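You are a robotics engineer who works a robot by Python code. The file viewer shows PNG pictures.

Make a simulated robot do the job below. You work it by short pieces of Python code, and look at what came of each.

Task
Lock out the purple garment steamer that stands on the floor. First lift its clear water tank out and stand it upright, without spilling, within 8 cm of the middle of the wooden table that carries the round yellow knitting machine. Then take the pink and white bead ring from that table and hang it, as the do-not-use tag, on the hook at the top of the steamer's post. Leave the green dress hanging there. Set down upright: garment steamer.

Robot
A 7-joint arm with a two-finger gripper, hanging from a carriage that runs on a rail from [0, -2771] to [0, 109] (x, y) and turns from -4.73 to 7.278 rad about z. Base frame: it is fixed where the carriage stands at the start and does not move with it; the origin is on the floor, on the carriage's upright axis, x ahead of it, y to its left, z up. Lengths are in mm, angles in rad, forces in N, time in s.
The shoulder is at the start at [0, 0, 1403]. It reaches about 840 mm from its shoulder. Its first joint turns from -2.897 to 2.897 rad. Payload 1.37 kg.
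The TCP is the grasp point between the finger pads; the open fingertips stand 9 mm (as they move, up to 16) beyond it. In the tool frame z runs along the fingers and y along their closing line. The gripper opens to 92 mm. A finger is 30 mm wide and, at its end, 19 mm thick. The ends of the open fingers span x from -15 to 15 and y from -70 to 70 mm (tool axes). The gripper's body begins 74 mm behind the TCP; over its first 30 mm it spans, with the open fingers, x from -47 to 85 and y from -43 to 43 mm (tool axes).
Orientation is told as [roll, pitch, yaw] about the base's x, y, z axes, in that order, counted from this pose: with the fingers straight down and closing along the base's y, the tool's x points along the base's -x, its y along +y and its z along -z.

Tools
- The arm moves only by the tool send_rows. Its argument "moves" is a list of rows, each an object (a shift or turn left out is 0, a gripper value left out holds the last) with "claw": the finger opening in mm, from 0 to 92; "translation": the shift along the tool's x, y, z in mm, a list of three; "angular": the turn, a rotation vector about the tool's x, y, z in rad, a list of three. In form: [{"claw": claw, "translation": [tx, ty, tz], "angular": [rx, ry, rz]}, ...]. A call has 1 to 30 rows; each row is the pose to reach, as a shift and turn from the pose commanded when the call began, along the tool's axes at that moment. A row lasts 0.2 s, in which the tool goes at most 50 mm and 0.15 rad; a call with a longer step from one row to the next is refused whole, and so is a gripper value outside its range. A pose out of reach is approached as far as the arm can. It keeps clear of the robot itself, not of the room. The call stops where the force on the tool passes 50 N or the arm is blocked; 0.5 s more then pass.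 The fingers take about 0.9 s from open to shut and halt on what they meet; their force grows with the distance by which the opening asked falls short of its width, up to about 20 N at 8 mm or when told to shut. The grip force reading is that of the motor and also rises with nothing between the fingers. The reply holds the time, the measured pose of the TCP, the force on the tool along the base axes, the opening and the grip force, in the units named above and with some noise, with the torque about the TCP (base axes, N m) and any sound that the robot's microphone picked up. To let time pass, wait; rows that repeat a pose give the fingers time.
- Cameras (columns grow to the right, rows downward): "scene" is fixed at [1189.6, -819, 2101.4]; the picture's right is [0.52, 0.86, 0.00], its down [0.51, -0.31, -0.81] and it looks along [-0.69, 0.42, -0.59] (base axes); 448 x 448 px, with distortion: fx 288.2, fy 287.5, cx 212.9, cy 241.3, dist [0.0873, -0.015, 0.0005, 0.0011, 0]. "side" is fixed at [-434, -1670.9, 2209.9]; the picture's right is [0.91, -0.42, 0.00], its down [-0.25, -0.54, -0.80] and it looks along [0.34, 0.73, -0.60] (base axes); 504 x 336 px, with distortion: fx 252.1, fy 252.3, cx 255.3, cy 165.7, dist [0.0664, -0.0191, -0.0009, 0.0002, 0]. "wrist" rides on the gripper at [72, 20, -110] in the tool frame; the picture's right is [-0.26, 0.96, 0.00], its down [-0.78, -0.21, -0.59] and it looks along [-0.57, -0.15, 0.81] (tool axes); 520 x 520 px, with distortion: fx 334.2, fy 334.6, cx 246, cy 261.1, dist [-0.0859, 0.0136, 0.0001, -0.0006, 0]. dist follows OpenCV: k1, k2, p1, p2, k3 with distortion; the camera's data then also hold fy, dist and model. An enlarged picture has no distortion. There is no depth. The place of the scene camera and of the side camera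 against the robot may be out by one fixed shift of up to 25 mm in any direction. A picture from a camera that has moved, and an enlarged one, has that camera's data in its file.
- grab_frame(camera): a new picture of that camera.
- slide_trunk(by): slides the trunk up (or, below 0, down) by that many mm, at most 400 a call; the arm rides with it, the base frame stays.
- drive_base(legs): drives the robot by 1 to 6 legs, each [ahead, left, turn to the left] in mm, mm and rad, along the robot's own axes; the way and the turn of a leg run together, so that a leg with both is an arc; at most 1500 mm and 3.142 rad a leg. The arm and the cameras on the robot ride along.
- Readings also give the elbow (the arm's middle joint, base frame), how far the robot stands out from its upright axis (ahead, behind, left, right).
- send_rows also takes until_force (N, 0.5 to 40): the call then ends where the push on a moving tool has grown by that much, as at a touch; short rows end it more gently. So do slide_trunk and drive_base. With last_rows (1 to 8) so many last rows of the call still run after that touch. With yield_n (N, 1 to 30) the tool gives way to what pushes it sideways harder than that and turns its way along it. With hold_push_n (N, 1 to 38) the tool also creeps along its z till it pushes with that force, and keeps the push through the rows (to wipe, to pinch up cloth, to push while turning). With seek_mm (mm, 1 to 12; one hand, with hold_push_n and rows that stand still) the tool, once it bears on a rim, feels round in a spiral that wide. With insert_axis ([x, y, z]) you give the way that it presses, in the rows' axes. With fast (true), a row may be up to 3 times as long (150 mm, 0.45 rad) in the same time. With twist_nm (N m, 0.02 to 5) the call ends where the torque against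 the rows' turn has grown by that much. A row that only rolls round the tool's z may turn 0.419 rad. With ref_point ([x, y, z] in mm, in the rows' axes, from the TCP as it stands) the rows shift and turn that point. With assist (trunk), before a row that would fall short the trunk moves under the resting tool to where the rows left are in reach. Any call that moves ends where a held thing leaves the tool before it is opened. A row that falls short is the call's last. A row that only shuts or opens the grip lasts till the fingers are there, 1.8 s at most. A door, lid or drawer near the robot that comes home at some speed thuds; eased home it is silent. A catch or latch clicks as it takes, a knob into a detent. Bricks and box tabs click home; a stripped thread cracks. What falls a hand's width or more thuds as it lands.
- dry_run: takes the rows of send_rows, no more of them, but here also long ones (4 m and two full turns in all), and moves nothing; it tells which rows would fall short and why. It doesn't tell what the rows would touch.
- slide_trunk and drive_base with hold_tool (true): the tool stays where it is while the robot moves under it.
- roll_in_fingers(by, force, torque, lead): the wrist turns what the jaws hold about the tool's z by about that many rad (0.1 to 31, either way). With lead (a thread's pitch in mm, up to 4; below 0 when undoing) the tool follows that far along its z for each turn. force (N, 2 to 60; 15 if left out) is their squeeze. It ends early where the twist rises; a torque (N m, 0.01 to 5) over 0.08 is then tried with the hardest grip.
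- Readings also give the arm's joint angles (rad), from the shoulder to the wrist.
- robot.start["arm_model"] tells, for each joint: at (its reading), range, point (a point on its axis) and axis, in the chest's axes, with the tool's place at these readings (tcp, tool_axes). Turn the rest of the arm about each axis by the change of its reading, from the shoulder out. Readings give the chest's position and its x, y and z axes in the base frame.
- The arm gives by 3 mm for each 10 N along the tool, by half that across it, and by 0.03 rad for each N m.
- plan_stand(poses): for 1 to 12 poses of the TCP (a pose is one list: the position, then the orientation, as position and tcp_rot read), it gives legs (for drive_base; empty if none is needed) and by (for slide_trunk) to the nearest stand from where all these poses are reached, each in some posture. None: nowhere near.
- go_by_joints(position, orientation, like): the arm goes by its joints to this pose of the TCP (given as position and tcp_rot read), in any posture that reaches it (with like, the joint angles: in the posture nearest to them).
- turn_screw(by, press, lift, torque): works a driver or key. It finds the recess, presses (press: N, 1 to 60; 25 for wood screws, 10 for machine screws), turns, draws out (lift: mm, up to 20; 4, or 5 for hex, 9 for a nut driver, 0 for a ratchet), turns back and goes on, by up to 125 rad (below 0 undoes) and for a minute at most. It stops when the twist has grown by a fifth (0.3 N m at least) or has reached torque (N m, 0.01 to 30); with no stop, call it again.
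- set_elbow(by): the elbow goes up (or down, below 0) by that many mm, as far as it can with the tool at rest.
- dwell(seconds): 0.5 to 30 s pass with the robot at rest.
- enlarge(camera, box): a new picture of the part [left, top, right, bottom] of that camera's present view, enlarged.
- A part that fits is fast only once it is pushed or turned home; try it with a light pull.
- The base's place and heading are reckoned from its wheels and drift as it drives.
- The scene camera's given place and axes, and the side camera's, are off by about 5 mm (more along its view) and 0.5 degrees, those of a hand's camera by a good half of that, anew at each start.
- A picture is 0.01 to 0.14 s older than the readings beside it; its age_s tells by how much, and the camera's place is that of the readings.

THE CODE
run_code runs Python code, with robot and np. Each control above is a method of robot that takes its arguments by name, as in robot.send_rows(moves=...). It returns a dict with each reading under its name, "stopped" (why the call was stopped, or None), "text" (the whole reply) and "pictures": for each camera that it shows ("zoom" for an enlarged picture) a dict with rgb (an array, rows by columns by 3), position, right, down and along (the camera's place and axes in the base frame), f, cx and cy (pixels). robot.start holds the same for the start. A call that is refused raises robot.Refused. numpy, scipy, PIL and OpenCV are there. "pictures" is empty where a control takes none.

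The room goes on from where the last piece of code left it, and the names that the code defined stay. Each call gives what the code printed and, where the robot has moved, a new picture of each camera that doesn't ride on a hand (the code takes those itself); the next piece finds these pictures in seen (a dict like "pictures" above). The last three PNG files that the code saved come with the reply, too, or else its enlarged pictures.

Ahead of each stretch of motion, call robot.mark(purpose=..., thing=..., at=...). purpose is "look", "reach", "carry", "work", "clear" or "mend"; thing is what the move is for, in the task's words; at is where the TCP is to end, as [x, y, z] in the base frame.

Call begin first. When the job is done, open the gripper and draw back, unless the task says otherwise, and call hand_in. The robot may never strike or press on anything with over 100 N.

Request:
begin()

```text
The code runs in /workdir/runs/start0.
time_s: 0.0
position: [427.6, -56.9, 1000.0]
tcp_rot: [-0.001, -0.001, 0.0]
contact_force: [-0.1, -0.7, 0.3]
wrist_torque: [-0.01, 0.04, -0.01]
opening: 91.7
gripper_force: 0.0
joint angles: [-0.009, 0.295, 0.187, 1.525, 0.0, -2.007, 0.009]
elbow: [147.0, 0.5, 1129.7]
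trunk travel left (down, up): [-602.0, 58.0]
robot x, y, heading: [-2.3, -3.9, 0.001]
stands out: [475.0, 94.0, 107.0, 128.0]
chest position: [-0.3, -0.1, 1403.4]
chest axes: [[1.0, 0.0, 0.0], [0.0, 1.0, 0.0], [0.0, 0.0, 1.0]]
at 0 s; pictures: scene, side
```

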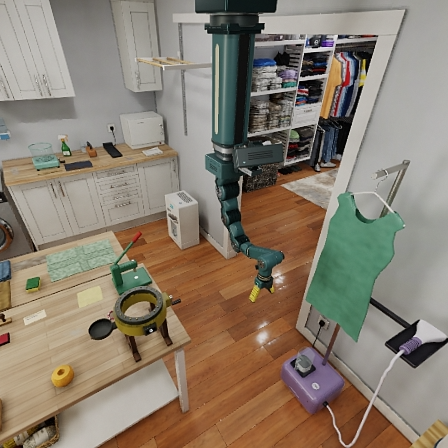

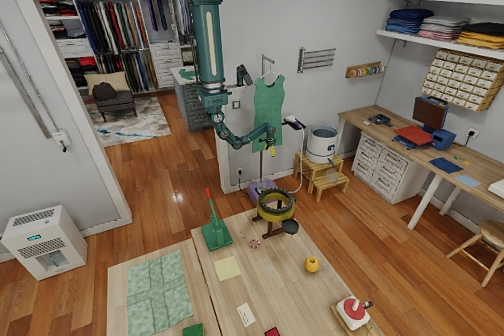

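```python
import numpy as np, json
from PIL import Image
print(robot.start.keys())
for k,v in robot.start.items():
    if k!='pictures' and k!='text': print(k, v)
for c,p in robot.start['pictures'].items():
    print(c, {k:v for k,v in p.items() if k!='rgb'})
def save(p,name,scale=1):
    im=Image.fromarray(p['rgb'])
    if scale!=1: im=im.resize((int(im.width*scale),int(im.height*scale)),Image.LANCZOS)
    im.save(name)
Z={}
def zoom(cam,box,name):
    r=robot.enlarge(camera=cam,box=box)
    p=r['pictures']['zoom']
    Z[name]=p
    save(p,name+'.png')
    print(name,p['rgb'].shape,{k:v for k,v in p.items() if k!='rgb'})
    return p
zoom('scene',[270,330,360,420],'tank1')
zoom('scene',[340,145,430,235],'hook1')
zoom('side',[225,195,305,275],'ring1')
```

```text
dict_keys(['stopped', 'text', 'time_s', 'position', 'tcp_rot', 'contact_force', 'wrist_torque', 'opening', 'gripper_force', 'joint angles', 'elbow', 'trunk travel left (down, up)', 'robot x, y, heading', 'stands out', 'chest position', 'chest axes', 'pictures', 'arm_model'])
stopped None
time_s 0.0
position [427.6, -56.9, 1000.0]
tcp_rot [-0.001, -0.001, 0.0]
contact_force [-0.1, -0.7, 0.3]
wrist_torque [-0.01, 0.04, -0.01]
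opening 91.7
gripper_force 0.0
joint angles [-0.009, 0.295, 0.187, 1.525, 0.0, -2.007, 0.009]
elbow [147.0, 0.5, 1129.7]
trunk travel left (down, up) [-602.0, 58.0]
robot x, y, heading [-2.3, -3.9, 0.001]
stands out [475.0, 94.0, 107.0, 128.0]
chest position [-0.3, -0.1, 1403.4]
chest axes [[1.0, 0.0, 0.0], [0.0, 1.0, 0.0], [0.0, 0.0, 1.0]]
arm_model {'at': [-0.00785, 0.29514, 0.18658, 1.52472, 0.0, -2.00626, 0.00803], 'range': [[-2.86234, 2.86234], [-1.15192, 2.16421], [-0.45379, 1.65806], [0.03491, 2.56563], [-2.86234, 2.86234], [-2.00713, 2.00713], [-3.00197, 3.00197]], 'point': [[0.0, 0.0, 98.3], [0.0, 0.0, 0.0], [45.3, 0.4, -149.1], [148.6, 1.2, -271.0], [247.9, 2.0, -263.5], [427.9, -57.0, -180.0], [427.9, -57.0, -250.0]], 'axis': [[0.0, 0.0, -1.0], [0.0079, -1.0, 0.0], [0.0079, -1.0, 0.0], [0.0079, -1.0, 0.0], [0.9066, 0.0072, 0.4218], [0.0079, -1.0, 0.0], [0.0, 0.0, -1.0]], 'slides': [False, False, False, False, False, False, False], 'tcp': [427.9, -57.0, -402.9], 'tool_axes': [[-1.0, 0.0001, 0.0], [0.0001, 1.0, 0.0], [0.0, 0.0, -1.0]]}
scene {'position': array([1189.6, -819. , 2101.4]), 'right': array([0.5175, 0.8557, 0.    ]), 'down': array([ 0.5057, -0.3059, -0.8067]), 'along': array([-0.6902,  0.4175, -0.591 ]), 'f': 288.2, 'cx': 212.9, 'cy': 241.3, 'fy': 287.5, 'dist': array([ 0.0873, -0.015 ,  0.0005,  0.0011,  0.    ]), 'model': 'radial', 'age_s': 0.031}
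wrist {'position': array([ 355. ,  -37.6, 1109.5]), 'right': array([2.622e-01, 9.650e-01, 2.000e-04]), 'down': array([ 0.78  , -0.212 ,  0.5886]), 'along': array([ 0.5681, -0.1543, -0.8084]), 'f': 334.2, 'cx': 246.0, 'cy': 261.1, 'fy': 334.6, 'dist': array([-0.0859,  0.0136,  0.0001, -0.0006,  0.    ]), 'model': 'radial', 'age_s': 0.045}
side {'position': array([ -434. , -1670.9,  2209.9]), 'right': array([ 0.9082, -0.4186,  0.    ]), 'down': array([-0.2497, -0.5417, -0.8026]), 'along': array([ 0.336 ,  0.7289, -0.5965]), 'f': 252.1, 'cx': 255.3, 'cy': 165.7, 'fy': 252.3, 'dist': array([ 0.0664, -0.0191, -0.0009,  0.0002,  0.    ]), 'model': 'radial', 'age_s': 0.056}
tank1 (448, 448, 3) {'position': array([1189.6, -819. , 2101.4]), 'right': array([0.5175, 0.8557, 0.    ]), 'down': array([ 0.5057, -0.3059, -0.8067]), 'along': array([-0.6902,  0.4175, -0.591 ]), 'f': 1472.9, 'cx': -281.9, 'cy': -439.5, 'age_s': 0.031}
hook1 (448, 448, 3) {'position': array([1189.6, -819. , 2101.4]), 'right': array([0.5175, 0.8557, 0.    ]), 'down': array([ 0.5057, -0.3059, -0.8067]), 'along': array([-0.6902,  0.4175, -0.591 ]), 'f': 1464.6, 'cx': -619.2, 'cy': 478.9, 'age_s': 0.031}
ring1 (332, 504, 3) {'position': array([ -434. , -1670.9,  2209.9]), 'right': array([ 0.9082, -0.4186,  0.    ]), 'down': array([-0.2497, -0.5417, -0.8026]), 'along': array([ 0.336 ,  0.7289, -0.5965]), 'f': 1060.1, 'cx': 211.4, 'cy': -122.9, 'age_s': 0.056}
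at 0 s; pictures: tank1.png, hook1.png, ring1.png
```

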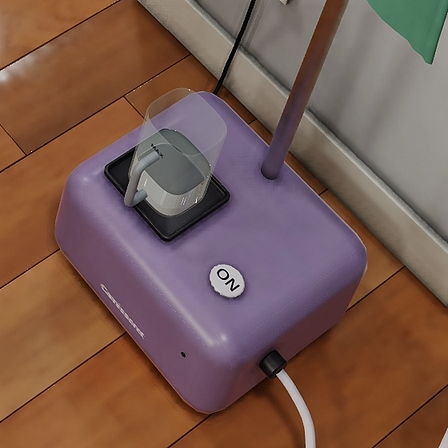

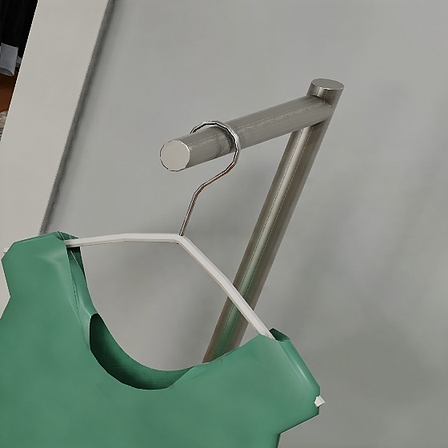

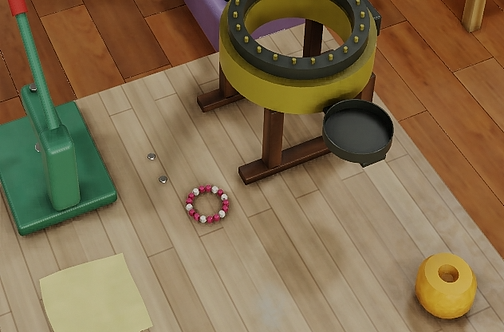

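```python
zoom('side',[235,45,295,105],'hook2')
zoom('side',[235,160,295,220],'tank2')
zoom('scene',[280,340,330,390],'tank3')
```

```text
hook2 (332, 504, 3) {'position': array([ -434. , -1670.9,  2209.9]), 'right': array([ 0.9082, -0.4186,  0.    ]), 'down': array([-0.2497, -0.5417, -0.8026]), 'along': array([ 0.336 ,  0.7289, -0.5965]), 'f': 1428.1, 'cx': 197.5, 'cy': 673.0, 'age_s': 0.056}
tank2 (332, 504, 3) {'position': array([ -434. , -1670.9,  2209.9]), 'right': array([ 0.9082, -0.4186,  0.    ]), 'down': array([-0.2497, -0.5417, -0.8026]), 'along': array([ 0.336 ,  0.7289, -0.5965]), 'f': 1397.2, 'cx': 198.5, 'cy': 31.6, 'age_s': 0.056}
tank3 (448, 448, 3) {'position': array([1189.6, -819. , 2101.4]), 'right': array([0.5175, 0.8557, 0.    ]), 'down': array([ 0.5057, -0.3059, -0.8067]), 'along': array([-0.6902,  0.4175, -0.591 ]), 'f': 2633.3, 'cx': -596.7, 'cy': -880.7, 'age_s': 0.031}
at 0 s; pictures: hook2.png, tank2.png, tank3.png
```

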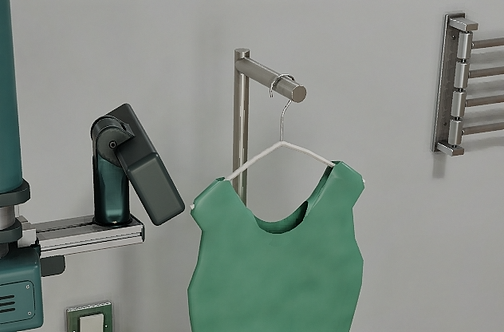

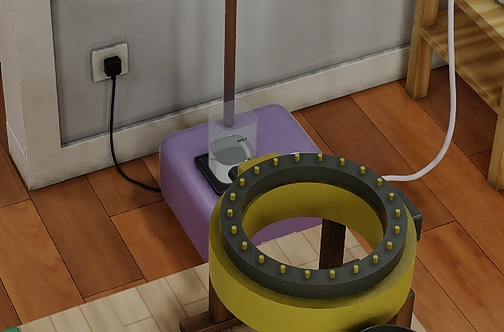

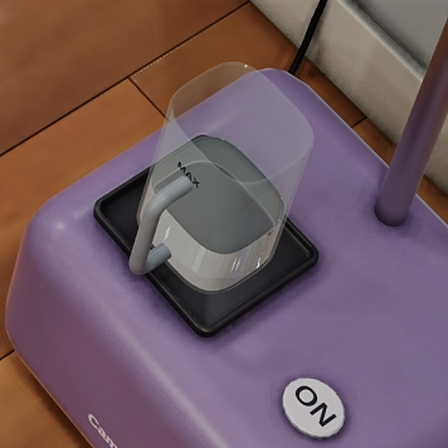

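```python
zoom('scene',[0,220,228,448],'table1')
zoom('side',[95,190,395,336],'table2')
r=robot.grab_frame(camera='wrist'); save(r['pictures']['wrist'],'w0.png')
```

```text
table1 (448, 448, 3) {'position': array([1189.6, -819. , 2101.4]), 'right': array([0.5175, 0.8557, 0.    ]), 'down': array([ 0.5057, -0.3059, -0.8067]), 'along': array([-0.6902,  0.4175, -0.591 ]), 'f': 585.4, 'cx': 416.8, 'cy': 43.2, 'age_s': 0.031}
table2 (332, 504, 3) {'position': array([ -434. , -1670.9,  2209.9]), 'right': array([ 0.9082, -0.4186,  0.    ]), 'down': array([-0.2497, -0.5417, -0.8026]), 'along': array([ 0.336 ,  0.7289, -0.5965]), 'f': 432.4, 'cx': 268.7, 'cy': 43.9, 'age_s': 0.056}
at 0 s; pictures: table1.png, table2.png, w0.png
```

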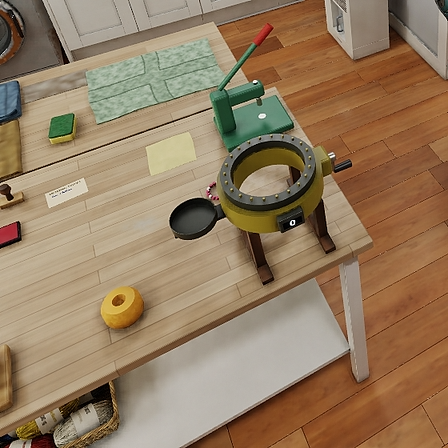

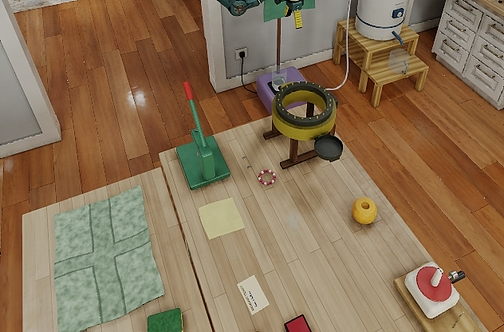

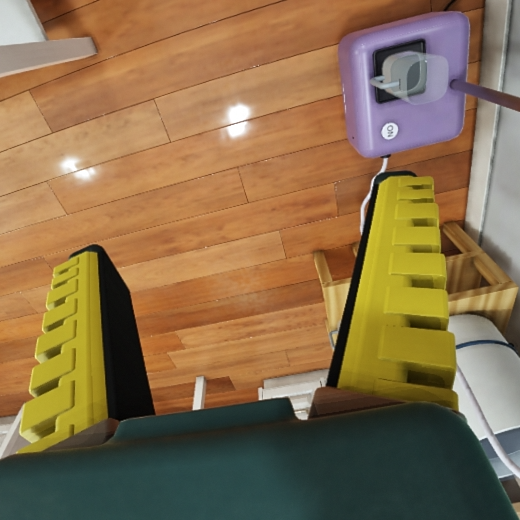

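```python
import cv2
def ray(p,u,v):
    fy=p.get('fy',p['f'])
    if 'dist' in p and p['dist'] is not None and np.any(p['dist']):
        K=np.array([[p['f'],0,p['cx']],[0,fy,p['cy']],[0,0,1]])
        x,y=cv2.undistortPointsIter(np.array([[[u,v]]],float),K,np.array(p['dist'],float),None,None,(3,100,1e-9))[0,0]
    else:
        x=(u-p['cx'])/p['f']; y=(v-p['cy'])/fy
    d=np.array(p['along'])+x*np.array(p['right'])+y*np.array(p['down'])
    return np.array(p['position'],float), d/np.linalg.norm(d)
def onz(p,u,v,z):
    o,d=ray(p,u,v); return o+d*(z-o[2])/d[2]
def onplane(p,u,v,p0,n):
    o,d=ray(p,u,v); n=np.array(n,float); return o+d*((np.array(p0)-o)@n)/(d@n)
def tri(*obs):
    A=np.zeros((3,3));b=np.zeros(3);rs=[]
    for p,u,v in obs:
        o,d=ray(p,u,v);M=np.eye(3)-np.outer(d,d);A+=M;b+=M@o;rs.append((o,M))
    X=np.linalg.solve(A,b)
    return X.round(1),[round(float(np.linalg.norm(M@(X-o))),1) for o,M in rs]
def proj(p,X):
    X=np.atleast_2d(np.array(X,float))-np.array(p['position'])
    x=X@np.array(p['right']);y=X@np.array(p['down']);z=X@np.array(p['along'])
    x=x/z;y=y/z
    if 'dist' in p and p['dist'] is not None:
        k1,k2,p1,p2,k3=p['dist'];r2=x*x+y*y
        s=1+k1*r2+k2*r2**2+k3*r2**3
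        x,y=x*s+2*p1*x*y+p2*(r2+2*x*x), y*s+p1*(r2+2*y*y)+2*p2*x*y
    return np.stack([x*p['f']+p['cx'],y*p.get('fy',p['f'])+p['cy']],-1)
W0=r['pictures']['wrist']
print('hook tip',tri((Z['hook1'],175,156),(Z['hook2'],298,94)))
print('post top',tri((Z['hook1'],327,85),(Z['hook2'],242,52)))
print('hanger neck',tri((Z['hook1'],181,236),(Z['hook2'],281,142)))
print('hanger hook top',tri((Z['hook1'],215,123),(Z['hook2'],283,76)))
print('hanger ends',tri((Z['hook1'],5,250),(Z['hook2'],192,207)),tri((Z['hook1'],322,401),(Z['hook2'],364,183)))
print('post foot',tri((Z['tank1'],270,173),(Z['tank2'],229,124),(W0,453,84)))
print('ring',tri((Z['ring1'],207,204),(Z['table1'],219,191)))
print('yarn',tri((Z['ring1'],449,272),(Z['table1'],118,299)))
print('note',tri((Z['table2'],199,208),(Z['table1'],188,132)),tri((Z['table2'],235,196),(Z['table1'],197,159)),tri((Z['table2'],245,227),(Z['table1'],152,176)),tri((Z['table2'],208,239),(Z['table1'],147,147)))
print('corner',tri((Z['table2'],159,153),(Z['table1'],275,88)))
```

```text
hook tip (array([ 608.6,  239.5, 1643.5]), [2.8, 2.8])
post top (array([ 608.4,  425. , 1662. ]), [2.6, 2.6])
hanger neck (array([ 608.7,  287.6, 1563.2]), [2.2, 2.2])
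hanger hook top (array([ 606.1,  283.6, 1659.2]), [2.3, 2.3])
hanger ends (array([ 459.6,  285.7, 1485.6]), [2.6, 2.6]) (array([ 757.7,  285.7, 1485.1]), [0.7, 0.7])
post foot (array([602.8, 433.2, 209.1]), [4.1, 7.4, 9.3])
ring (array([ -10.2, -735.5,  808.7]), [0.3, 0.3])
yarn (array([  233.5, -1020.4,   869.8]), [2.1, 2.1])
note (array([-286.8, -752.9,  810.1]), [0.3, 0.3]) (array([-153.2, -760.4,  814. ]), [3.2, 3.2]) (array([-164. , -885.7,  805.9]), [1.8, 1.8]) (array([-293.5, -874.1,  803.9]), [0.1, 0.1])
corner (array([-358.2, -445. ,  803.4]), [2.8, 2.8])
at 0 s; pictures: none, as the robot has not moved
```

```python
def topview(p,z,x0,x1,y0,y1,res):
    xs=np.arange(x0,x1,res);ys=np.arange(y1,y0,-res)
    XX,YY=np.meshgrid(xs,ys)
    P=np.stack([XX.ravel(),YY.ravel(),np.full(XX.size,z)],-1)
    uv=proj(p,P)
    D=P-np.array(p['position']); zz=D@np.array(p['along'])
    rr=np.hypot(D@np.array(p['right']),D@np.array(p['down']))/np.maximum(zz,1e-6)
    uv[(zz<=0)|(rr>1.7)]=-100
    uv=uv.reshape(XX.shape+(2,)).astype(np.float32)
    return cv2.remap(p['rgb'],uv[...,0],uv[...,1],cv2.INTER_CUBIC)
def grid(im,x0,x1,y0,y1,res,step=100):
    im=im.copy()
    for x in np.arange(np.ceil(x0/step)*step,x1,step):
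        u=int(round((x-x0)/res)); cv2.line(im,(u,0),(u,8),(0,255,255),1); cv2.putText(im,str(int(x)),(u-12,20),0,0.3,(0,255,255),1)
    for y in np.arange(np.ceil(y0/step)*step,y1,step):
        v=int(round((y1-y)/res)); cv2.line(im,(0,v),(8,v),(0,255,255),1); cv2.putText(im,str(int(y)),(10,v+3),0,0.3,(0,255,255),1)
    return im
S=robot.start['pictures']
bx=(-1000,700,-2000,-200,2.5)
a=grid(topview(S['scene'],803,*bx),*bx);b=grid(topview(S['side'],803,*bx),*bx)
Image.fromarray(np.hstack([a,b])).save('top.png')
save(S['scene'],'scene.png',2);save(S['side'],'side.png',2)
```

```text
at 0 s; pictures: top.png, scene.png, side.png
```

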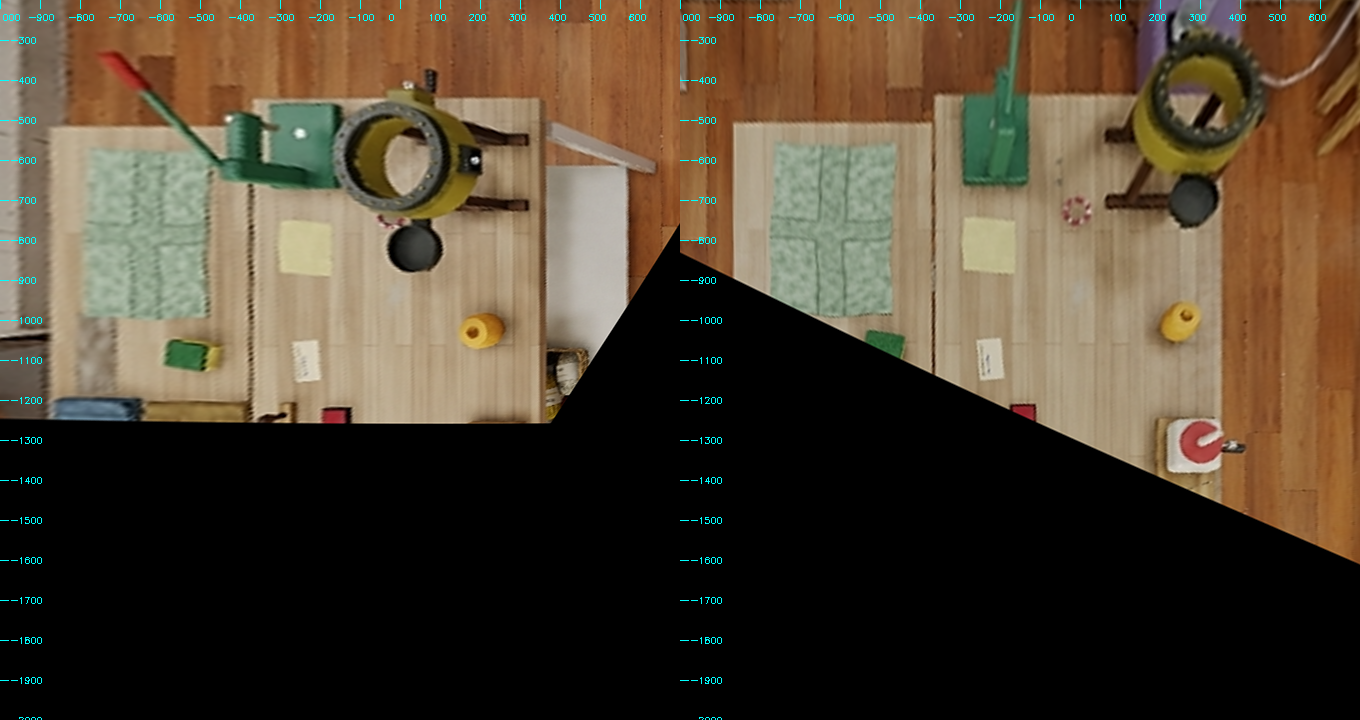

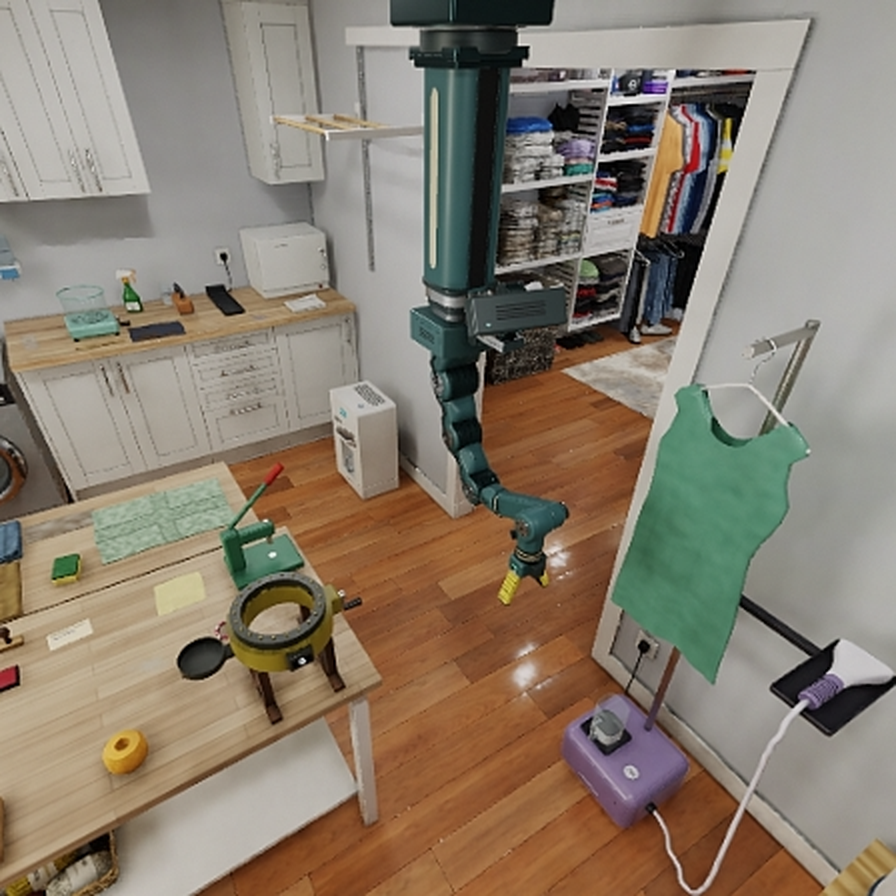

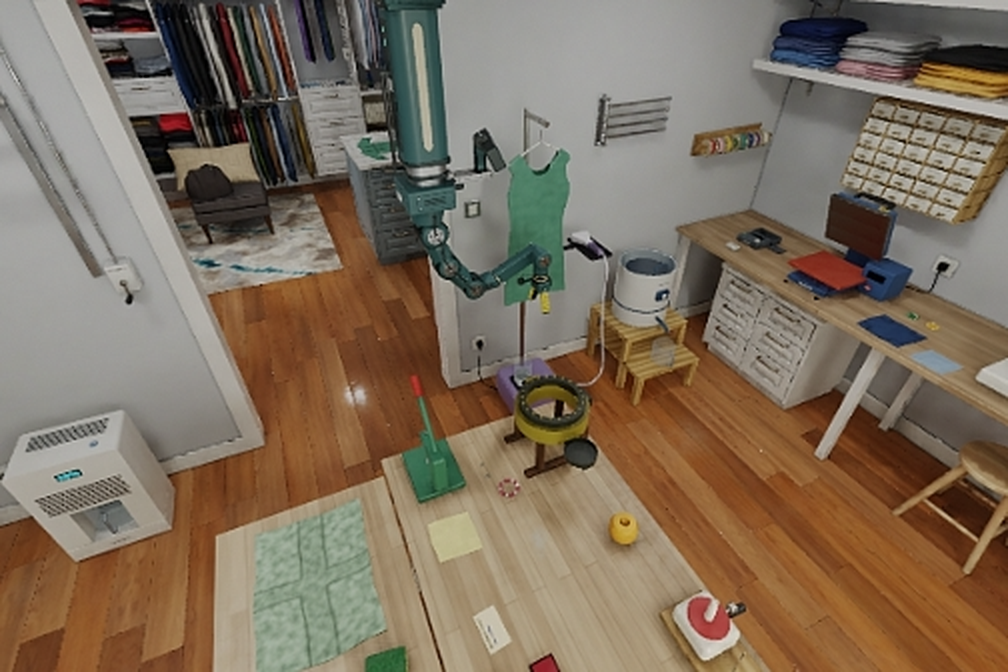

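```python
zoom('side',[310,280,400,336],'corner2')
zoom('wrist',[355,25,465,135],'tankw')
zoom('scene',[0,360,88,448],'corner1')
```

```text
corner2 (332, 504, 3) {'position': array([ -434. , -1670.9,  2209.9]), 'right': array([ 0.9082, -0.4186,  0.    ]), 'down': array([-0.2497, -0.5417, -0.8026]), 'along': array([ 0.336 ,  0.7289, -0.5965]), 'f': 1453.1, 'cx': -307.0, 'cy': -632.7, 'age_s': 0.056}
tankw (520, 520, 3) {'position': array([ 355. ,  -37.6, 1109.5]), 'right': array([2.622e-01, 9.650e-01, 2.000e-04]), 'down': array([ 0.78  , -0.212 ,  0.5886]), 'along': array([ 0.5681, -0.1543, -0.8084]), 'f': 1366.8, 'cx': -454.5, 'cy': 1046.5, 'age_s': 0.045}
corner1 (448, 448, 3) {'position': array([1189.6, -819. , 2101.4]), 'right': array([0.5175, 0.8557, 0.    ]), 'down': array([ 0.5057, -0.3059, -0.8067]), 'along': array([-0.6902,  0.4175, -0.591 ]), 'f': 1536.5, 'cx': 1082.9, 'cy': -603.9, 'age_s': 0.031}
at 0 s; pictures: corner2.png, tankw.png, corner1.png
```

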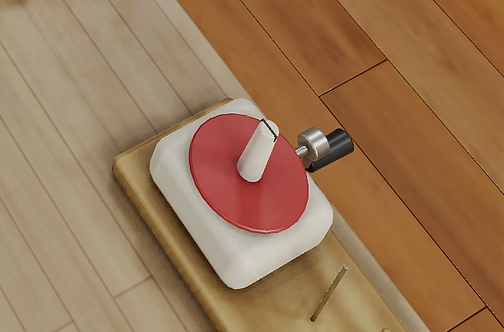

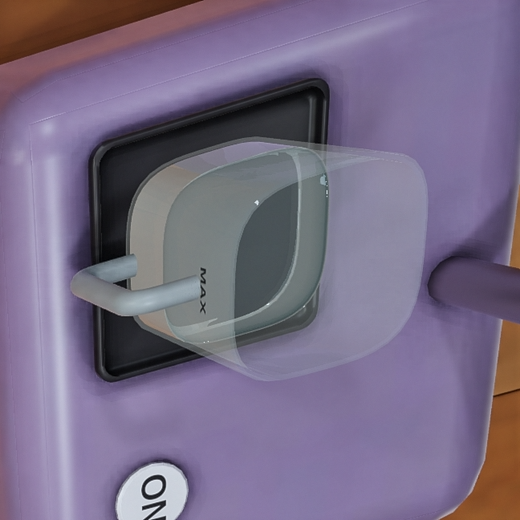

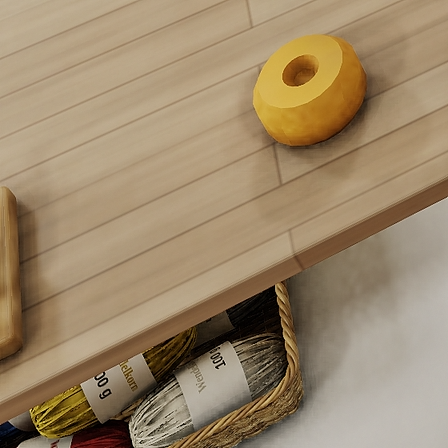

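```python
T3=Z['tank3'];TW=Z['tankw'];T2=Z['tank2']
print('tray -x-y',tri((T3,96,209),(TW,93,150)))
print('tray +x-y',tri((T3,205,335),(TW,99,379)))
print('tray +x+y',tri((T3,317,259),(TW,324,322)))
print('handle top root',tri((T3,189,184),(TW,197,290)))
print('handle top bend',tri((T3,153,204),(TW,120,303)))
print('handle bot bend',tri((T3,138,266),(TW,80,285)))
print('handle bot root',tri((T3,166,251),(TW,133,265)))
print('MAX',tri((T3,188,174),(TW,202,290)),tri((T3,188,174),(TW,202,290),(T2,242,139)))
print('ON',tri((T3,314,406),(TW,153,501)))
zoom('side',[250,172,276,198],'tank4')
```

```text
tray -x-y (array([478.5, 246.4, 193.5]), [0.8, 0.8])
tray +x-y (array([598.6, 244. , 196.8]), [1.7, 1.7])
tray +x+y (array([599.6, 367.7, 198. ]), [7.3, 7.3])
handle top root (array([540. , 261.1, 302. ]), [2.5, 2.5])
handle top bend (array([537. , 225.1, 300.4]), [0.2, 0.2])
handle bot bend (array([539.3, 228.3, 218.1]), [1.8, 1.8])
handle bot root (array([538.6, 260.3, 209.8]), [2.2, 2.2])
MAX (array([538. , 259.2, 313.9]), [2.5, 2.5]) (array([542.4, 250.4, 332.4]), [4.5, 8.8, 7.1])
ON (array([679.9, 273.5, 198.2]), [2.7, 2.7])
tank4 (332, 504, 3) {'position': array([ -434. , -1670.9,  2209.9]), 'right': array([ 0.9082, -0.4186,  0.    ]), 'down': array([-0.2497, -0.5417, -0.8026]), 'along': array([ 0.336 ,  0.7289, -0.5965]), 'f': 3219.8, 'cx': 154.0, 'cy': -80.5, 'age_s': 0.056}
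at 0 s; pictures: tank4.png
```

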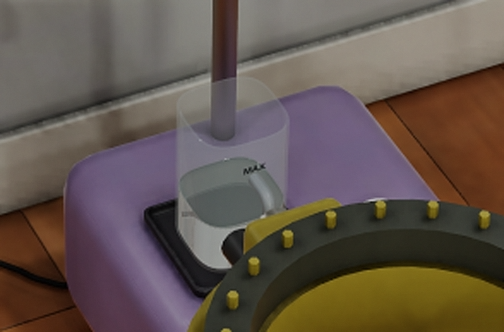

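```python
def sq(cx,cy,z,a,b,n=3.5,N=60):
    t=np.linspace(0,2*np.pi,N)
    c,s=np.cos(t),np.sin(t)
    return np.stack([cx+a*np.sign(c)*abs(c)**(2/n),cy+b*np.sign(s)*abs(s)**(2/n),np.full(N,z)],-1)
def draw(p,curves,scale=2,col=(255,0,0)):
    im=cv2.resize(p['rgb'],None,fx=scale,fy=scale,interpolation=cv2.INTER_CUBIC)
    for c in curves:
        uv=(proj(p,c)+0.5)*scale-0.5
        cv2.polylines(im,[np.round(uv*16).astype(np.int32)],False,col,1,cv2.LINE_AA,4)
    return im
rimW=[(234,290),(238,245),(252,205),(300,180),(375,153),(405,155),(422,180),(427,235),(417,300),(395,340),(340,365),(270,380),(243,370),(235,335)]
rimS=[(168,110),(180,88),(215,68),(238,62),(268,75),(305,110),(314,135),(305,160),(270,185),(235,187),(200,160)]
for z in (340,350,360,370,380):
    a=np.array([onz(TW,u,v,z) for u,v in rimW]);b=np.array([onz(T3,u,v,z) for u,v in rimS])
    print(z,'W',a.min(0)[:2].round(),a.max(0)[:2].round(),'S',b.min(0)[:2].round(),b.max(0)[:2].round())
cv=[sq(539,303,360,43,43),sq(539,303,190,43,43),np.array([[539,260,302],[539,226,302],[539,226,214],[539,260,214]])]
ims=[draw(p,cv,1.5) for p in (T3,TW,Z['tank4'])]
H=max(i.shape[0] for i in ims)
Image.fromarray(np.hstack([np.pad(i,((0,H-i.shape[0]),(0,0),(0,0))) for i in ims])).save('fit.png')
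```

```text
340 W [495. 267.] [587. 357.] S [492. 256.] [584. 353.]
350 W [493. 263.] [584. 352.] S [496. 250.] [588. 347.]
360 W [492. 259.] [581. 347.] S [500. 244.] [591. 340.]
370 W [490. 255.] [578. 342.] S [504. 238.] [595. 334.]
380 W [488. 251.] [575. 337.] S [508. 232.] [598. 327.]
at 0 s; pictures: none, as the robot has not moved
```

View /workdir/runs/start0/fit.png

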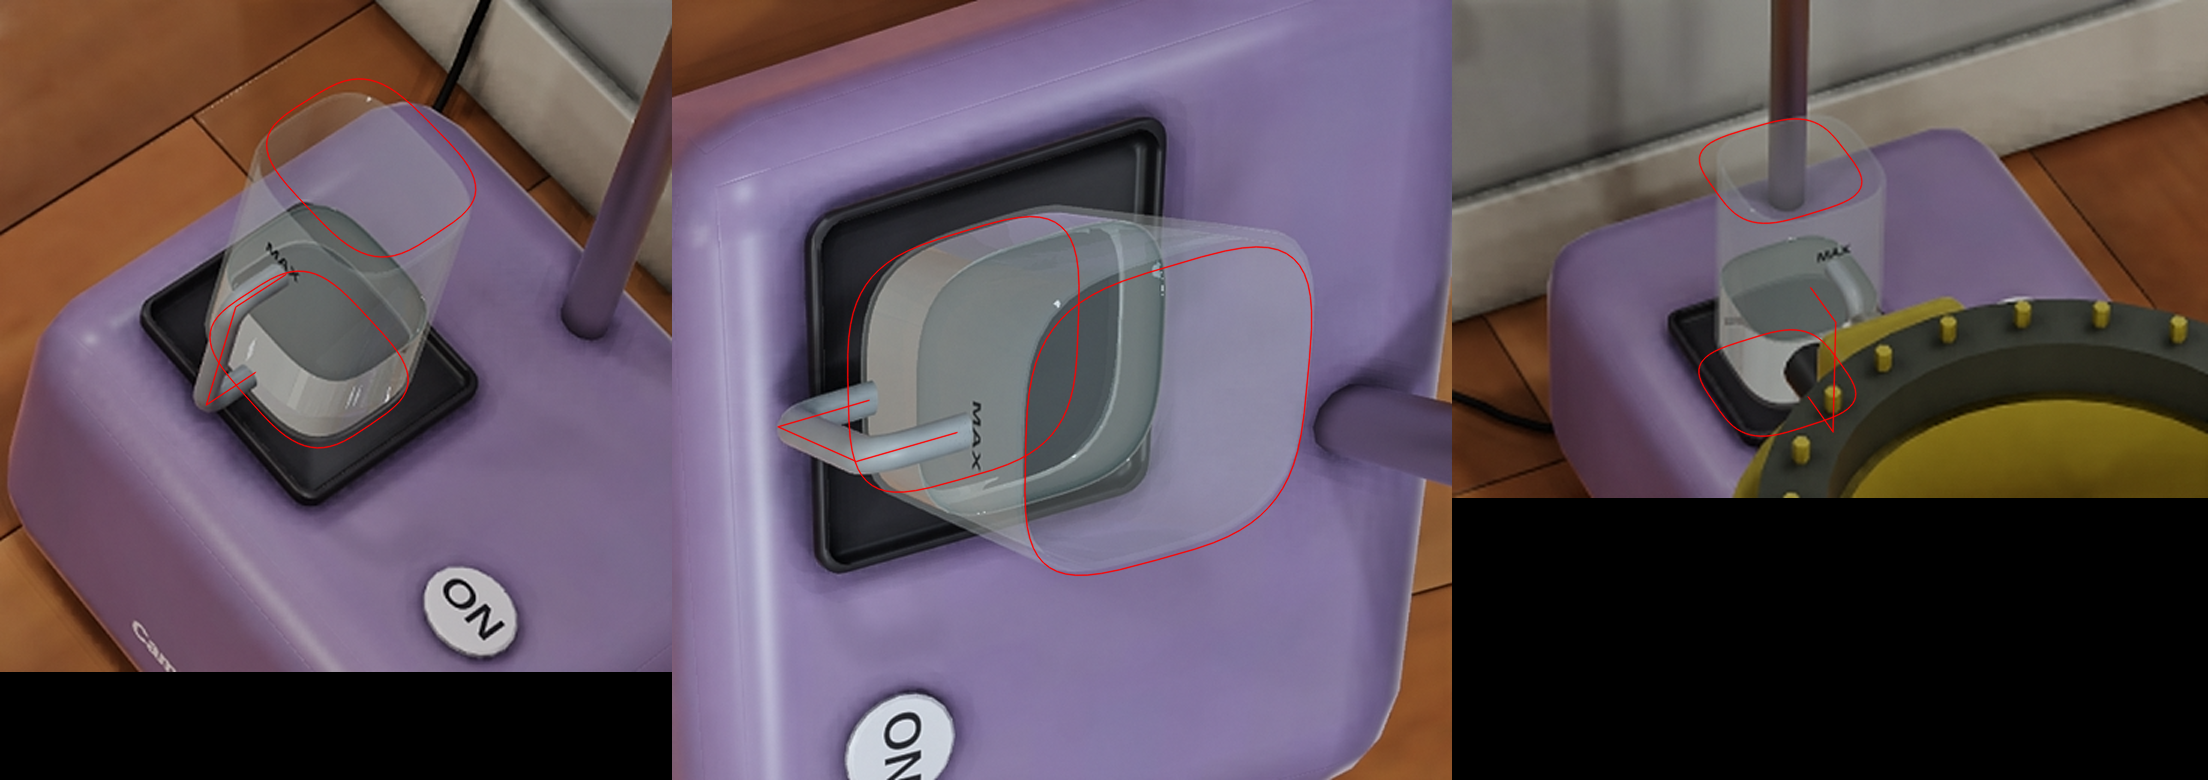

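```python
from scipy.spatial.transform import Rotation as Rot
Sc,Sd=S['scene'],S['side']
print('dress bottom',tri((Sc,307,299),(Sd,252,152)),tri((Sc,357,341),(Sd,283,144)))
print('press lever top',tri((Z['table1'],269,25),(Z['table2'],186,83)))
print('knit top ctr',tri((Z['table1'],268,170),(Z['table2'],304,100)))
print('knit tray',tri((Z['table1'],193,217),(Z['table2'],329,146)))
print('steam head',tri((Sc,430,332),(Sd,290,119)))
R0=np.diag([-1.,1.,-1.])
def Rof(rpy): return Rot.from_euler('xyz',rpy).as_matrix()@R0
def rpyof(R): return Rot.from_matrix(R@R0.T).as_euler('xyz')
def frame(z,y):
    z=np.array(z,float);z/=np.linalg.norm(z);y=np.array(y,float);y-=z*(y@z);y/=np.linalg.norm(y)
    return np.stack([np.cross(y,z),y,z],1)
def show(r):
    print({k:r[k] for k in r if k not in('pictures','text','chest axes','arm_model')})
tests={'rim -x yaw-90':[495,303,325,0,0,-np.pi/2],'rim -x yaw+90':[495,303,325,0,0,np.pi/2]}
for nm,(ph,th) in {'handle 90/45':(90,45),'handle 60/45':(60,45),'handle 25/25':(25,25)}.items():
    ph,th=np.radians([ph,th])
    R=frame([np.cos(ph)*np.cos(th),np.sin(ph)*np.cos(th),-np.sin(th)],[np.sin(ph),-np.cos(ph),0])
    tests[nm]=[539,226,270,*rpyof(R)]
R=frame([np.sin(.3),np.cos(.3),0],[np.cos(.3),-np.sin(.3),0]);tests['hook a']=[608,268,1630,*rpyof(R)]
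R=frame([np.sin(.3),np.cos(.3),0],[-np.cos(.3),np.sin(.3),0]);tests['hook b']=[608,268,1630,*rpyof(R)]
for k,v in tests.items():
    try:
        q=robot.plan_stand(poses=[[float(a) for a in v]]); print(k,np.round(v,2),q['text'])
    except Exception as e: print(k,e)
```

```text
dress bottom (array([440.3, 301.5, 777.4]), [3.9, 3.9]) (array([785.5, 277.4, 802.9]), [1.7, 1.7])
press lever top (array([-213.1, -466.1, 1151.2]), [1.5, 1.5])
knit top ctr (array([ 198.1, -630.5, 1038.2]), [3.2, 3.2])
knit tray (array([ 196.3, -821.2,  981.9]), [1.8, 1.8])
steam head (array([962.8, 455.1, 972.5]), [1.0, 1.0])
solution.py:74: UserWarning: Gimbal lock detected. Setting third angle to zero since it is not possible to uniquely determine all angles.
rim -x yaw-90 [495.   303.   325.     0.     0.    -1.57] legs: None
by: None
rim -x yaw+90 [495.   303.   325.     0.     0.     1.57] legs: None
by: None
handle 90/45 [539.   226.   270.     0.     0.79  -1.57] legs: None
by: None
handle 60/45 [539.   226.   270.     0.     0.79  -2.09] legs: None
by: None
handle 25/25 [539.   226.   270.     0.     1.13  -2.71] legs: [[0.0, 75.2, 0.0]]
by: -600.0
hook a [6.08e+02 2.68e+02 1.63e+03 1.87e+00 1.57e+00 0.00e+00] legs: []
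by: 0.0
hook b [ 6.08e+02  2.68e+02  1.63e+03  1.27e+00 -1.57e+00  0.00e+00] legs: []
by: 0.0
at 0 s; pictures: scene, side
```

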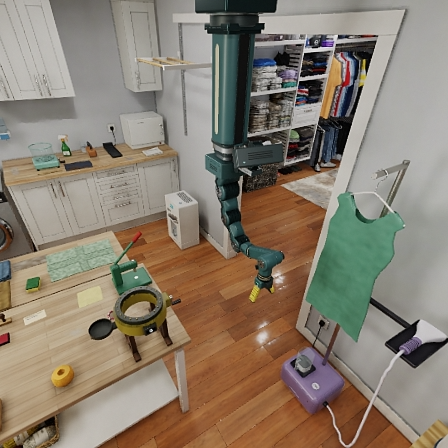

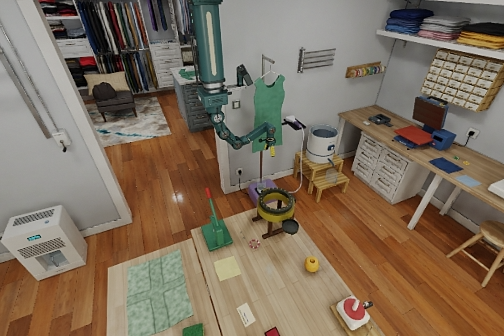

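```python
from scipy.optimize import least_squares
AM=robot.start['arm_model']
Q0=np.array(AM['at']);RNG=np.array(AM['range']);PT=np.array(AM['point']);AX=np.array(AM['axis']);AX/=np.linalg.norm(AX,axis=1)[:,None]
TCP0=np.array(AM['tcp']);TA0=np.array(AM['tool_axes']).T
def fk(q,chest=np.zeros(3),head=0.0):
    R=Rot.from_rotvec([0,0,head]).as_matrix();t=np.array(chest,float);pts=[]
    for i in range(7):
        pts.append(R@PT[i]+t)
        Ri=Rot.from_rotvec(AX[i]*(q[i]-Q0[i])).as_matrix()
        t=t+R@(PT[i]-Ri@PT[i]);R=R@Ri
    return R@TCP0+t,R@TA0,np.array(pts)
def ik(P,R,chest,q0=None,head=0.0,reg=0.3):
    q0=np.clip(Q0 if q0 is None else np.array(q0),RNG[:,0]+1e-3,RNG[:,1]-1e-3)
    def f(q):
        p,Rr,_=fk(q,chest,head)
        return np.r_[p-P,300*Rot.from_matrix(Rr@R.T).as_rotvec(),reg*(q-q0)]
    s=least_squares(f,q0,bounds=(RNG[:,0],RNG[:,1]))
    return s.x,np.linalg.norm(s.fun[:6])
ch=[0,109,801]
for P in ([495,303,325],[495,303,345],[539,260,335]):
  for yaw in (-np.pi/2,np.pi/2,0):
    q,e=ik(np.array(P),Rof([0,0,yaw]),ch);print(P,round(yaw,2),q.round(2),round(e,1))
import warnings;warnings.filterwarnings('ignore')
print('handle')
for ph in (0,15,30,45,60,75,90):
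    row=[]
    for th in (15,25,35,45,55,65):
        p_,t_=np.radians([ph,th])
        R=frame([np.cos(p_)*np.cos(t_),np.sin(p_)*np.cos(t_),-np.sin(t_)],[-np.sin(p_),np.cos(p_),0])
        q,e=ik(np.array([539,226,275]),R,ch);row.append(round(e))
    print(ph,row)
```

```text
[495, 303, 325] -1.57 [-0.49  0.79 -0.08  0.81  0.   -1.53  2.06] 0.0
[495, 303, 325] 1.57 [-0.49  0.79 -0.08  0.81 -0.   -1.53 -1.08] 0.0
[495, 303, 325] 0 [-0.49  0.79 -0.08  0.81  0.   -1.53  0.49] 0.0
[495, 303, 345] -1.57 [-0.49  0.76 -0.04  0.89  0.   -1.6   2.06] 0.0
[495, 303, 345] 1.57 [-0.49  0.76 -0.04  0.89 -0.   -1.6  -1.08] 0.0
[495, 303, 345] 0 [-0.49  0.76 -0.04  0.89  0.   -1.6   0.49] 0.0
[539, 260, 335] -1.57 [-0.38  1.07 -0.18  0.47  0.   -1.35  1.95] 0.0
[539, 260, 335] 1.57 [-0.38  1.07 -0.18  0.47 -0.   -1.35 -1.19] 0.0
[539, 260, 335] 0 [-0.38  1.07 -0.18  0.47 -0.   -1.35  0.38] 0.0
handle
0 [0, 0, 0, 0, 0, 0]
15 [0, 9, 0, 0, 0, 0]
30 [0, 0, 0, 0, 0, 0]
45 [0, 0, 0, 0, 0, 0]
60 [15, 0, 0, 0, 0, 0]
75 [47, 28, 13, 1, 0, 0]
90 [80, 61, 44, 29, 18, 11]
at 0 s; pictures: none, as the robot has not moved
```

```python
def ps(P,R):
    q=robot.plan_stand(poses=[[float(a) for a in [*P,*rpyof(R)]]]); return q['text'].replace('\n',' ')
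for P in ([495,303,345],[495,280,345],[470,280,345],[450,250,345]):
    print(P,ps(P,Rof([0,0,-np.pi/2])))
for ph in (0,20,40,60,75):
    for th in (20,35,50,60):
        p_,t_=np.radians([ph,th])
        R=frame([np.cos(p_)*np.cos(t_),np.sin(p_)*np.cos(t_),-np.sin(t_)],[-np.sin(p_),np.cos(p_),0])
        R2=R@np.diag([-1,-1,1])
        print(ph,th,'cam',R[:,0].round(2),ps([539,226,275],R),'|',ps([539,226,275],R2))
```

```text
[495, 303, 345] legs: [[0.0, 106.0, 0.0]] by: -600.0
[495, 280, 345] legs: [[0.0, 106.0, 0.0]] by: -600.0
[470, 280, 345] legs: [[0.0, 106.0, 0.0]] by: -600.0
[450, 250, 345] legs: [[0.0, 106.0, 0.0]] by: -600.0
0 20 cam [-0.34  0.   -0.94] legs: [[0.0, 106.0, 0.0]] by: -600.0 | legs: [[0.0, 106.0, 0.0]] by: -600.0
0 35 cam [-0.57  0.   -0.82] legs: [[0.0, 106.0, 0.0]] by: -600.0 | legs: [[0.0, 106.0, 0.0]] by: -600.0
0 50 cam [-0.77  0.   -0.64] legs: [[0.0, 106.0, 0.0]] by: -600.0 | legs: [[0.0, 106.0, 0.0]] by: -600.0
0 60 cam [-0.87  0.   -0.5 ] legs: [[0.0, 106.0, 0.0]] by: -600.0 | legs: [[0.0, 106.0, 0.0]] by: -600.0
20 20 cam [-0.32 -0.12 -0.94] legs: [[0.0, 106.0, 0.0]] by: -600.0 | legs: [[0.0, 106.0, 0.0]] by: -600.0
20 35 cam [-0.54 -0.2  -0.82] legs: [[0.0, 106.0, 0.0]] by: -600.0 | legs: [[0.0, 106.0, 0.0]] by: -600.0
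20 50 cam [-0.72 -0.26 -0.64] legs: [[0.0, 106.0, 0.0]] by: -600.0 | legs: [[0.0, 106.0, 0.0]] by: -600.0
20 60 cam [-0.81 -0.3  -0.5 ] legs: [[0.0, 106.0, 0.0]] by: -600.0 | legs: [] by: -600.0
40 20 cam [-0.26 -0.22 -0.94] legs: [[0.0, 75.2, 0.0]] by: -600.0 | legs: [[0.0, 75.2, 0.0]] by: -600.0
40 35 cam [-0.44 -0.37 -0.82] legs: [[0.0, 75.2, 0.0]] by: -600.0 | legs: [[0.0, 75.2, 0.0]] by: -600.0
40 50 cam [-0.59 -0.49 -0.64] legs: [[0.0, 75.2, 0.0]] by: -600.0 | legs: [[0.0, 75.2, 0.0]] by: -600.0
40 60 cam [-0.66 -0.56 -0.5 ] legs: [[0.0, 106.0, 0.0]] by: -600.0 | legs: [[0.0, 106.0, 0.0]] by: -600.0
60 20 cam [-0.17 -0.3  -0.94] legs: None by: None | legs: None by: None
60 35 cam [-0.29 -0.5  -0.82] legs: None by: None | legs: None by: None
60 50 cam [-0.38 -0.66 -0.64] legs: [[0.0, 75.2, 0.0]] by: -600.0 | legs: [[0.0, 75.2, 0.0]] by: -600.0
60 60 cam [-0.43 -0.75 -0.5 ] legs: [[0.0, 75.2, 0.0]] by: -600.0 | legs: [[0.0, 75.2, 0.0]] by: -600.0
75 20 cam [-0.09 -0.33 -0.94] legs: None by: None | legs: None by: None
75 35 cam [-0.15 -0.55 -0.82] legs: None by: None | legs: None by: None
75 50 cam [-0.2  -0.74 -0.64] legs: None by: None | legs: None by: None
75 60 cam [-0.22 -0.84 -0.5 ] legs: None by: None | legs: None by: None
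at 0 s; pictures: scene, side
```

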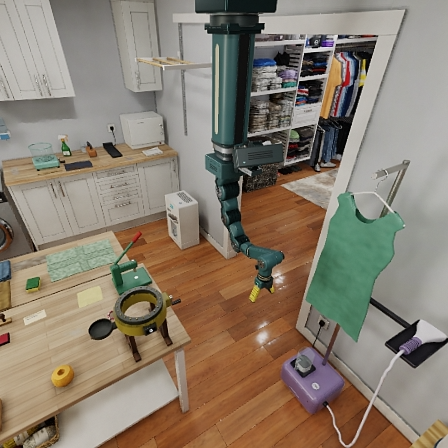

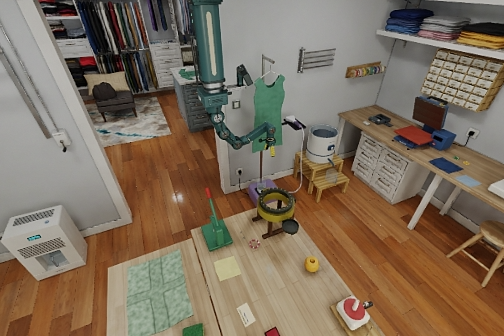

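```python
from scipy.spatial.transform import Slerp
from scipy.interpolate import CubicSpline, PchipInterpolator
ST=robot.start
def upd(r):
    global ST
    ST=r
    print('stopped:',r['stopped'],'t',r['time_s'],'pos',r['position'],'rot',r['tcp_rot'],'F',r['contact_force'],'T',r['wrist_torque'],'open',r['opening'],'gf',r['gripper_force'])
    print('  q',r['joint angles'],'elbow',r['elbow'],'chest',r['chest position'],'base',r['robot x, y, heading'],'trunk',r['trunk travel left (down, up)'])
    ex=[l for l in r['text'].split('\n') if l.split(':')[0] not in ('time_s','position','tcp_rot','contact_force','wrist_torque','opening','gripper_force','joint angles','elbow','trunk travel left (down, up)','robot x, y, heading','stands out','chest position','chest axes')]
    if ex: print('  ',ex)
    return r
def cur(): return np.array(ST['position'],float),Rof(ST['tcp_rot'])
def rows_from(poses,P0=None,Rc=None):
    if P0 is None: P0,Rc=cur()
    out=[]
    for P,R,c in poses:
        d={'translation':[float(a) for a in Rc.T@(np.array(P)-P0)],'angular':[float(a) for a in Rot.from_matrix(Rc.T@R).as_rotvec()]}
        if c is not None: d['claw']=float(c)
        out.append(d)
    return out
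def path(way,vmax=40,wmax=0.12,ramp=0.25,start=None,nmin=2):
    """way: list of (P,R,claw); smooth path from the present pose, eased at both ends"""
    P0,Rc=cur() if start is None else start
    Ps=np.array([P0]+[np.array(w[0],float) for w in way]);Rs=[Rc]+[w[1] for w in way]
    seg=[max(np.linalg.norm(Ps[i+1]-Ps[i])/vmax,Rot.from_matrix(Rs[i].T@Rs[i+1]).magnitude()/wmax,1e-3) for i in range(len(way))]
    s=np.r_[0,np.cumsum(seg)]
    fp=PchipInterpolator(s,Ps) if len(way)>1 else (lambda t:Ps[0]+(Ps[1]-Ps[0])*t/s[-1])
    fr=Slerp(s,Rot.from_matrix(np.array(Rs)))
    n=max(nmin,int(np.ceil(s[-1]/(1-ramp))))
    while True:
        tt=np.linspace(0,1,2001);v=np.minimum(1,np.minimum(tt,1-tt)/max(ramp,1e-6)+0.05);u=np.cumsum(v);u=(u-u[0])/(u[-1]-u[0])
        us=np.interp(np.arange(1,n+1)/n,tt,u)*s[-1];us[-1]=s[-1]
        out=[(np.array(fp(t)),fr(t).as_matrix(),way[min(len(way)-1,int(np.searchsorted(s,t-1e-9))-1)][2]) for t in us]
        pp=[(P0,Rc,None)]+out
        if max(np.linalg.norm(pp[i+1][0]-pp[i][0]) for i in range(n))<49 and max(Rot.from_matrix(pp[i][1].T@pp[i+1][1]).magnitude() for i in range(n))<0.147: return out
        n+=1
def wpic(name,box=None):
    p=robot.grab_frame(camera='wrist')['pictures']['wrist'];Z[name]=p;save(p,name+'.png',1.5);return p
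robot.mark(purpose='reach',thing='clear water tank',at=[495,303,322])
upd(robot.drive_base(legs=[[0,109,0]]))
upd(robot.slide_trunk(by=-400))
upd(robot.slide_trunk(by=-200))
wpic('w1')
```

```text
stopped: None t 1.4 pos [427.8, 49.6, 1001.0] rot [-0.001, -0.001, 0.0] F [-0.5, -0.2, -0.7] T [0.02, 0.0, 0.0] open 91.7 gf 0.0
  q [-0.009, 0.295, 0.187, 1.525, 0.0, -2.005, 0.009] elbow [150.4, 106.2, 1129.6] chest [-0.3, 105.6, 1403.3] base [-2.1, 108.9, 0.0] trunk [-602.0, 58.0]
stopped: None t 6.8 pos [427.9, 49.5, 601.3] rot [-0.001, -0.001, 0.0] F [-0.4, -0.3, -0.7] T [0.0, -0.02, -0.01] open 91.7 gf 0.1
  q [-0.007, 0.298, 0.175, 1.529, 0.0, -2.0, 0.009] elbow [148.5, 106.5, 733.2] chest [0.0, 106.0, 1005.9] base [-2.1, 109.0, 0.0] trunk [-202.0, 458.0]
stopped: None t 10.0 pos [427.1, 48.6, 401.2] rot [-0.001, -0.001, 0.0] F [0.3, -0.2, 0.4] T [0.01, 0.0, -0.01] open 91.7 gf 0.1
  q [-0.007, 0.302, 0.173, 1.534, 0.0, -2.007, 0.007] elbow [148.8, 108.5, 535.5] chest [0.7, 106.1, 805.1] base [-2.1, 109.0, 0.0] trunk [-2.0, 658.0]
at 10 s; pictures: scene, side, w1.png
```

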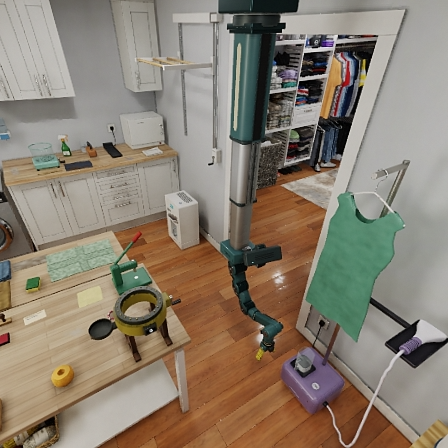

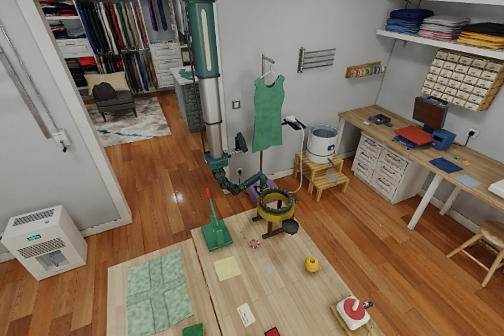

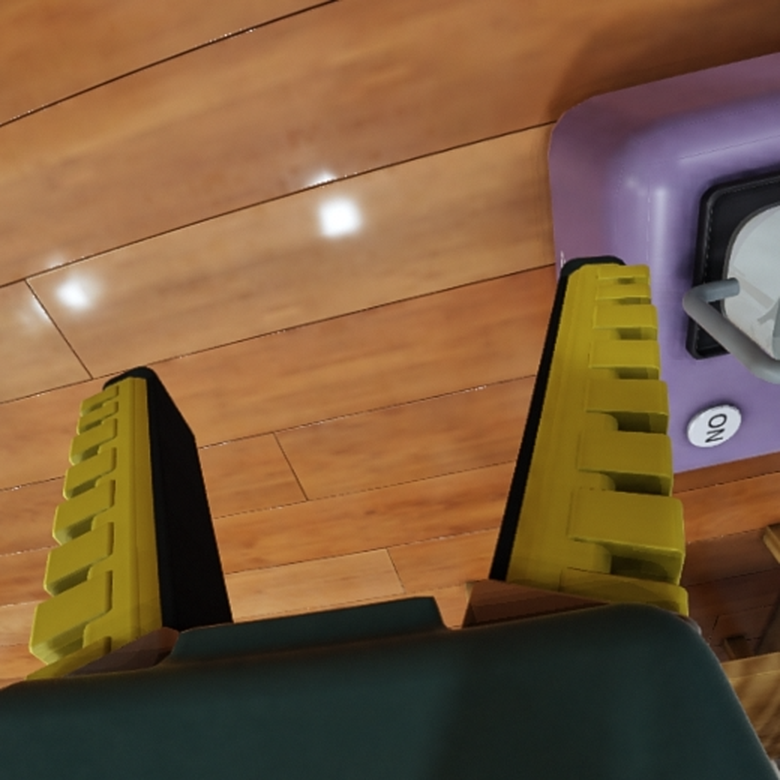

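```python
W1=Z['w1']
print('ON',tri((W1,714/1.5,426/1.5),(TW,153,501)),tri((W1,714/1.5,426/1.5),(T3,314,406)))
print('bot root',tri((W1,735/1.5,288/1.5),(TW,133,265)),tri((W1,735/1.5,288/1.5),(T3,166,251)))
Rt=Rof([0,0,-np.pi/2])
ps_=path([([495,302,398],Rt,50)])
rows=rows_from(ps_+[(np.array([495,302,360]),Rt,50),(np.array([495,302,322]),Rt,50)])
d=robot.dry_run(moves=rows);print(len(rows),d['text'])
```

```text
ON (array([677.3, 274.4, 207.3]), [1.4, 1.4]) (array([679.6, 273.3, 202.7]), [4.7, 4.7])
bot root (array([534.2, 255.5, 232.9]), [1.0, 1.0]) (array([540.3, 258.1, 220.6]), [5.5, 5.5])
20 every row is in reach
at 10 s; pictures: scene, side
```

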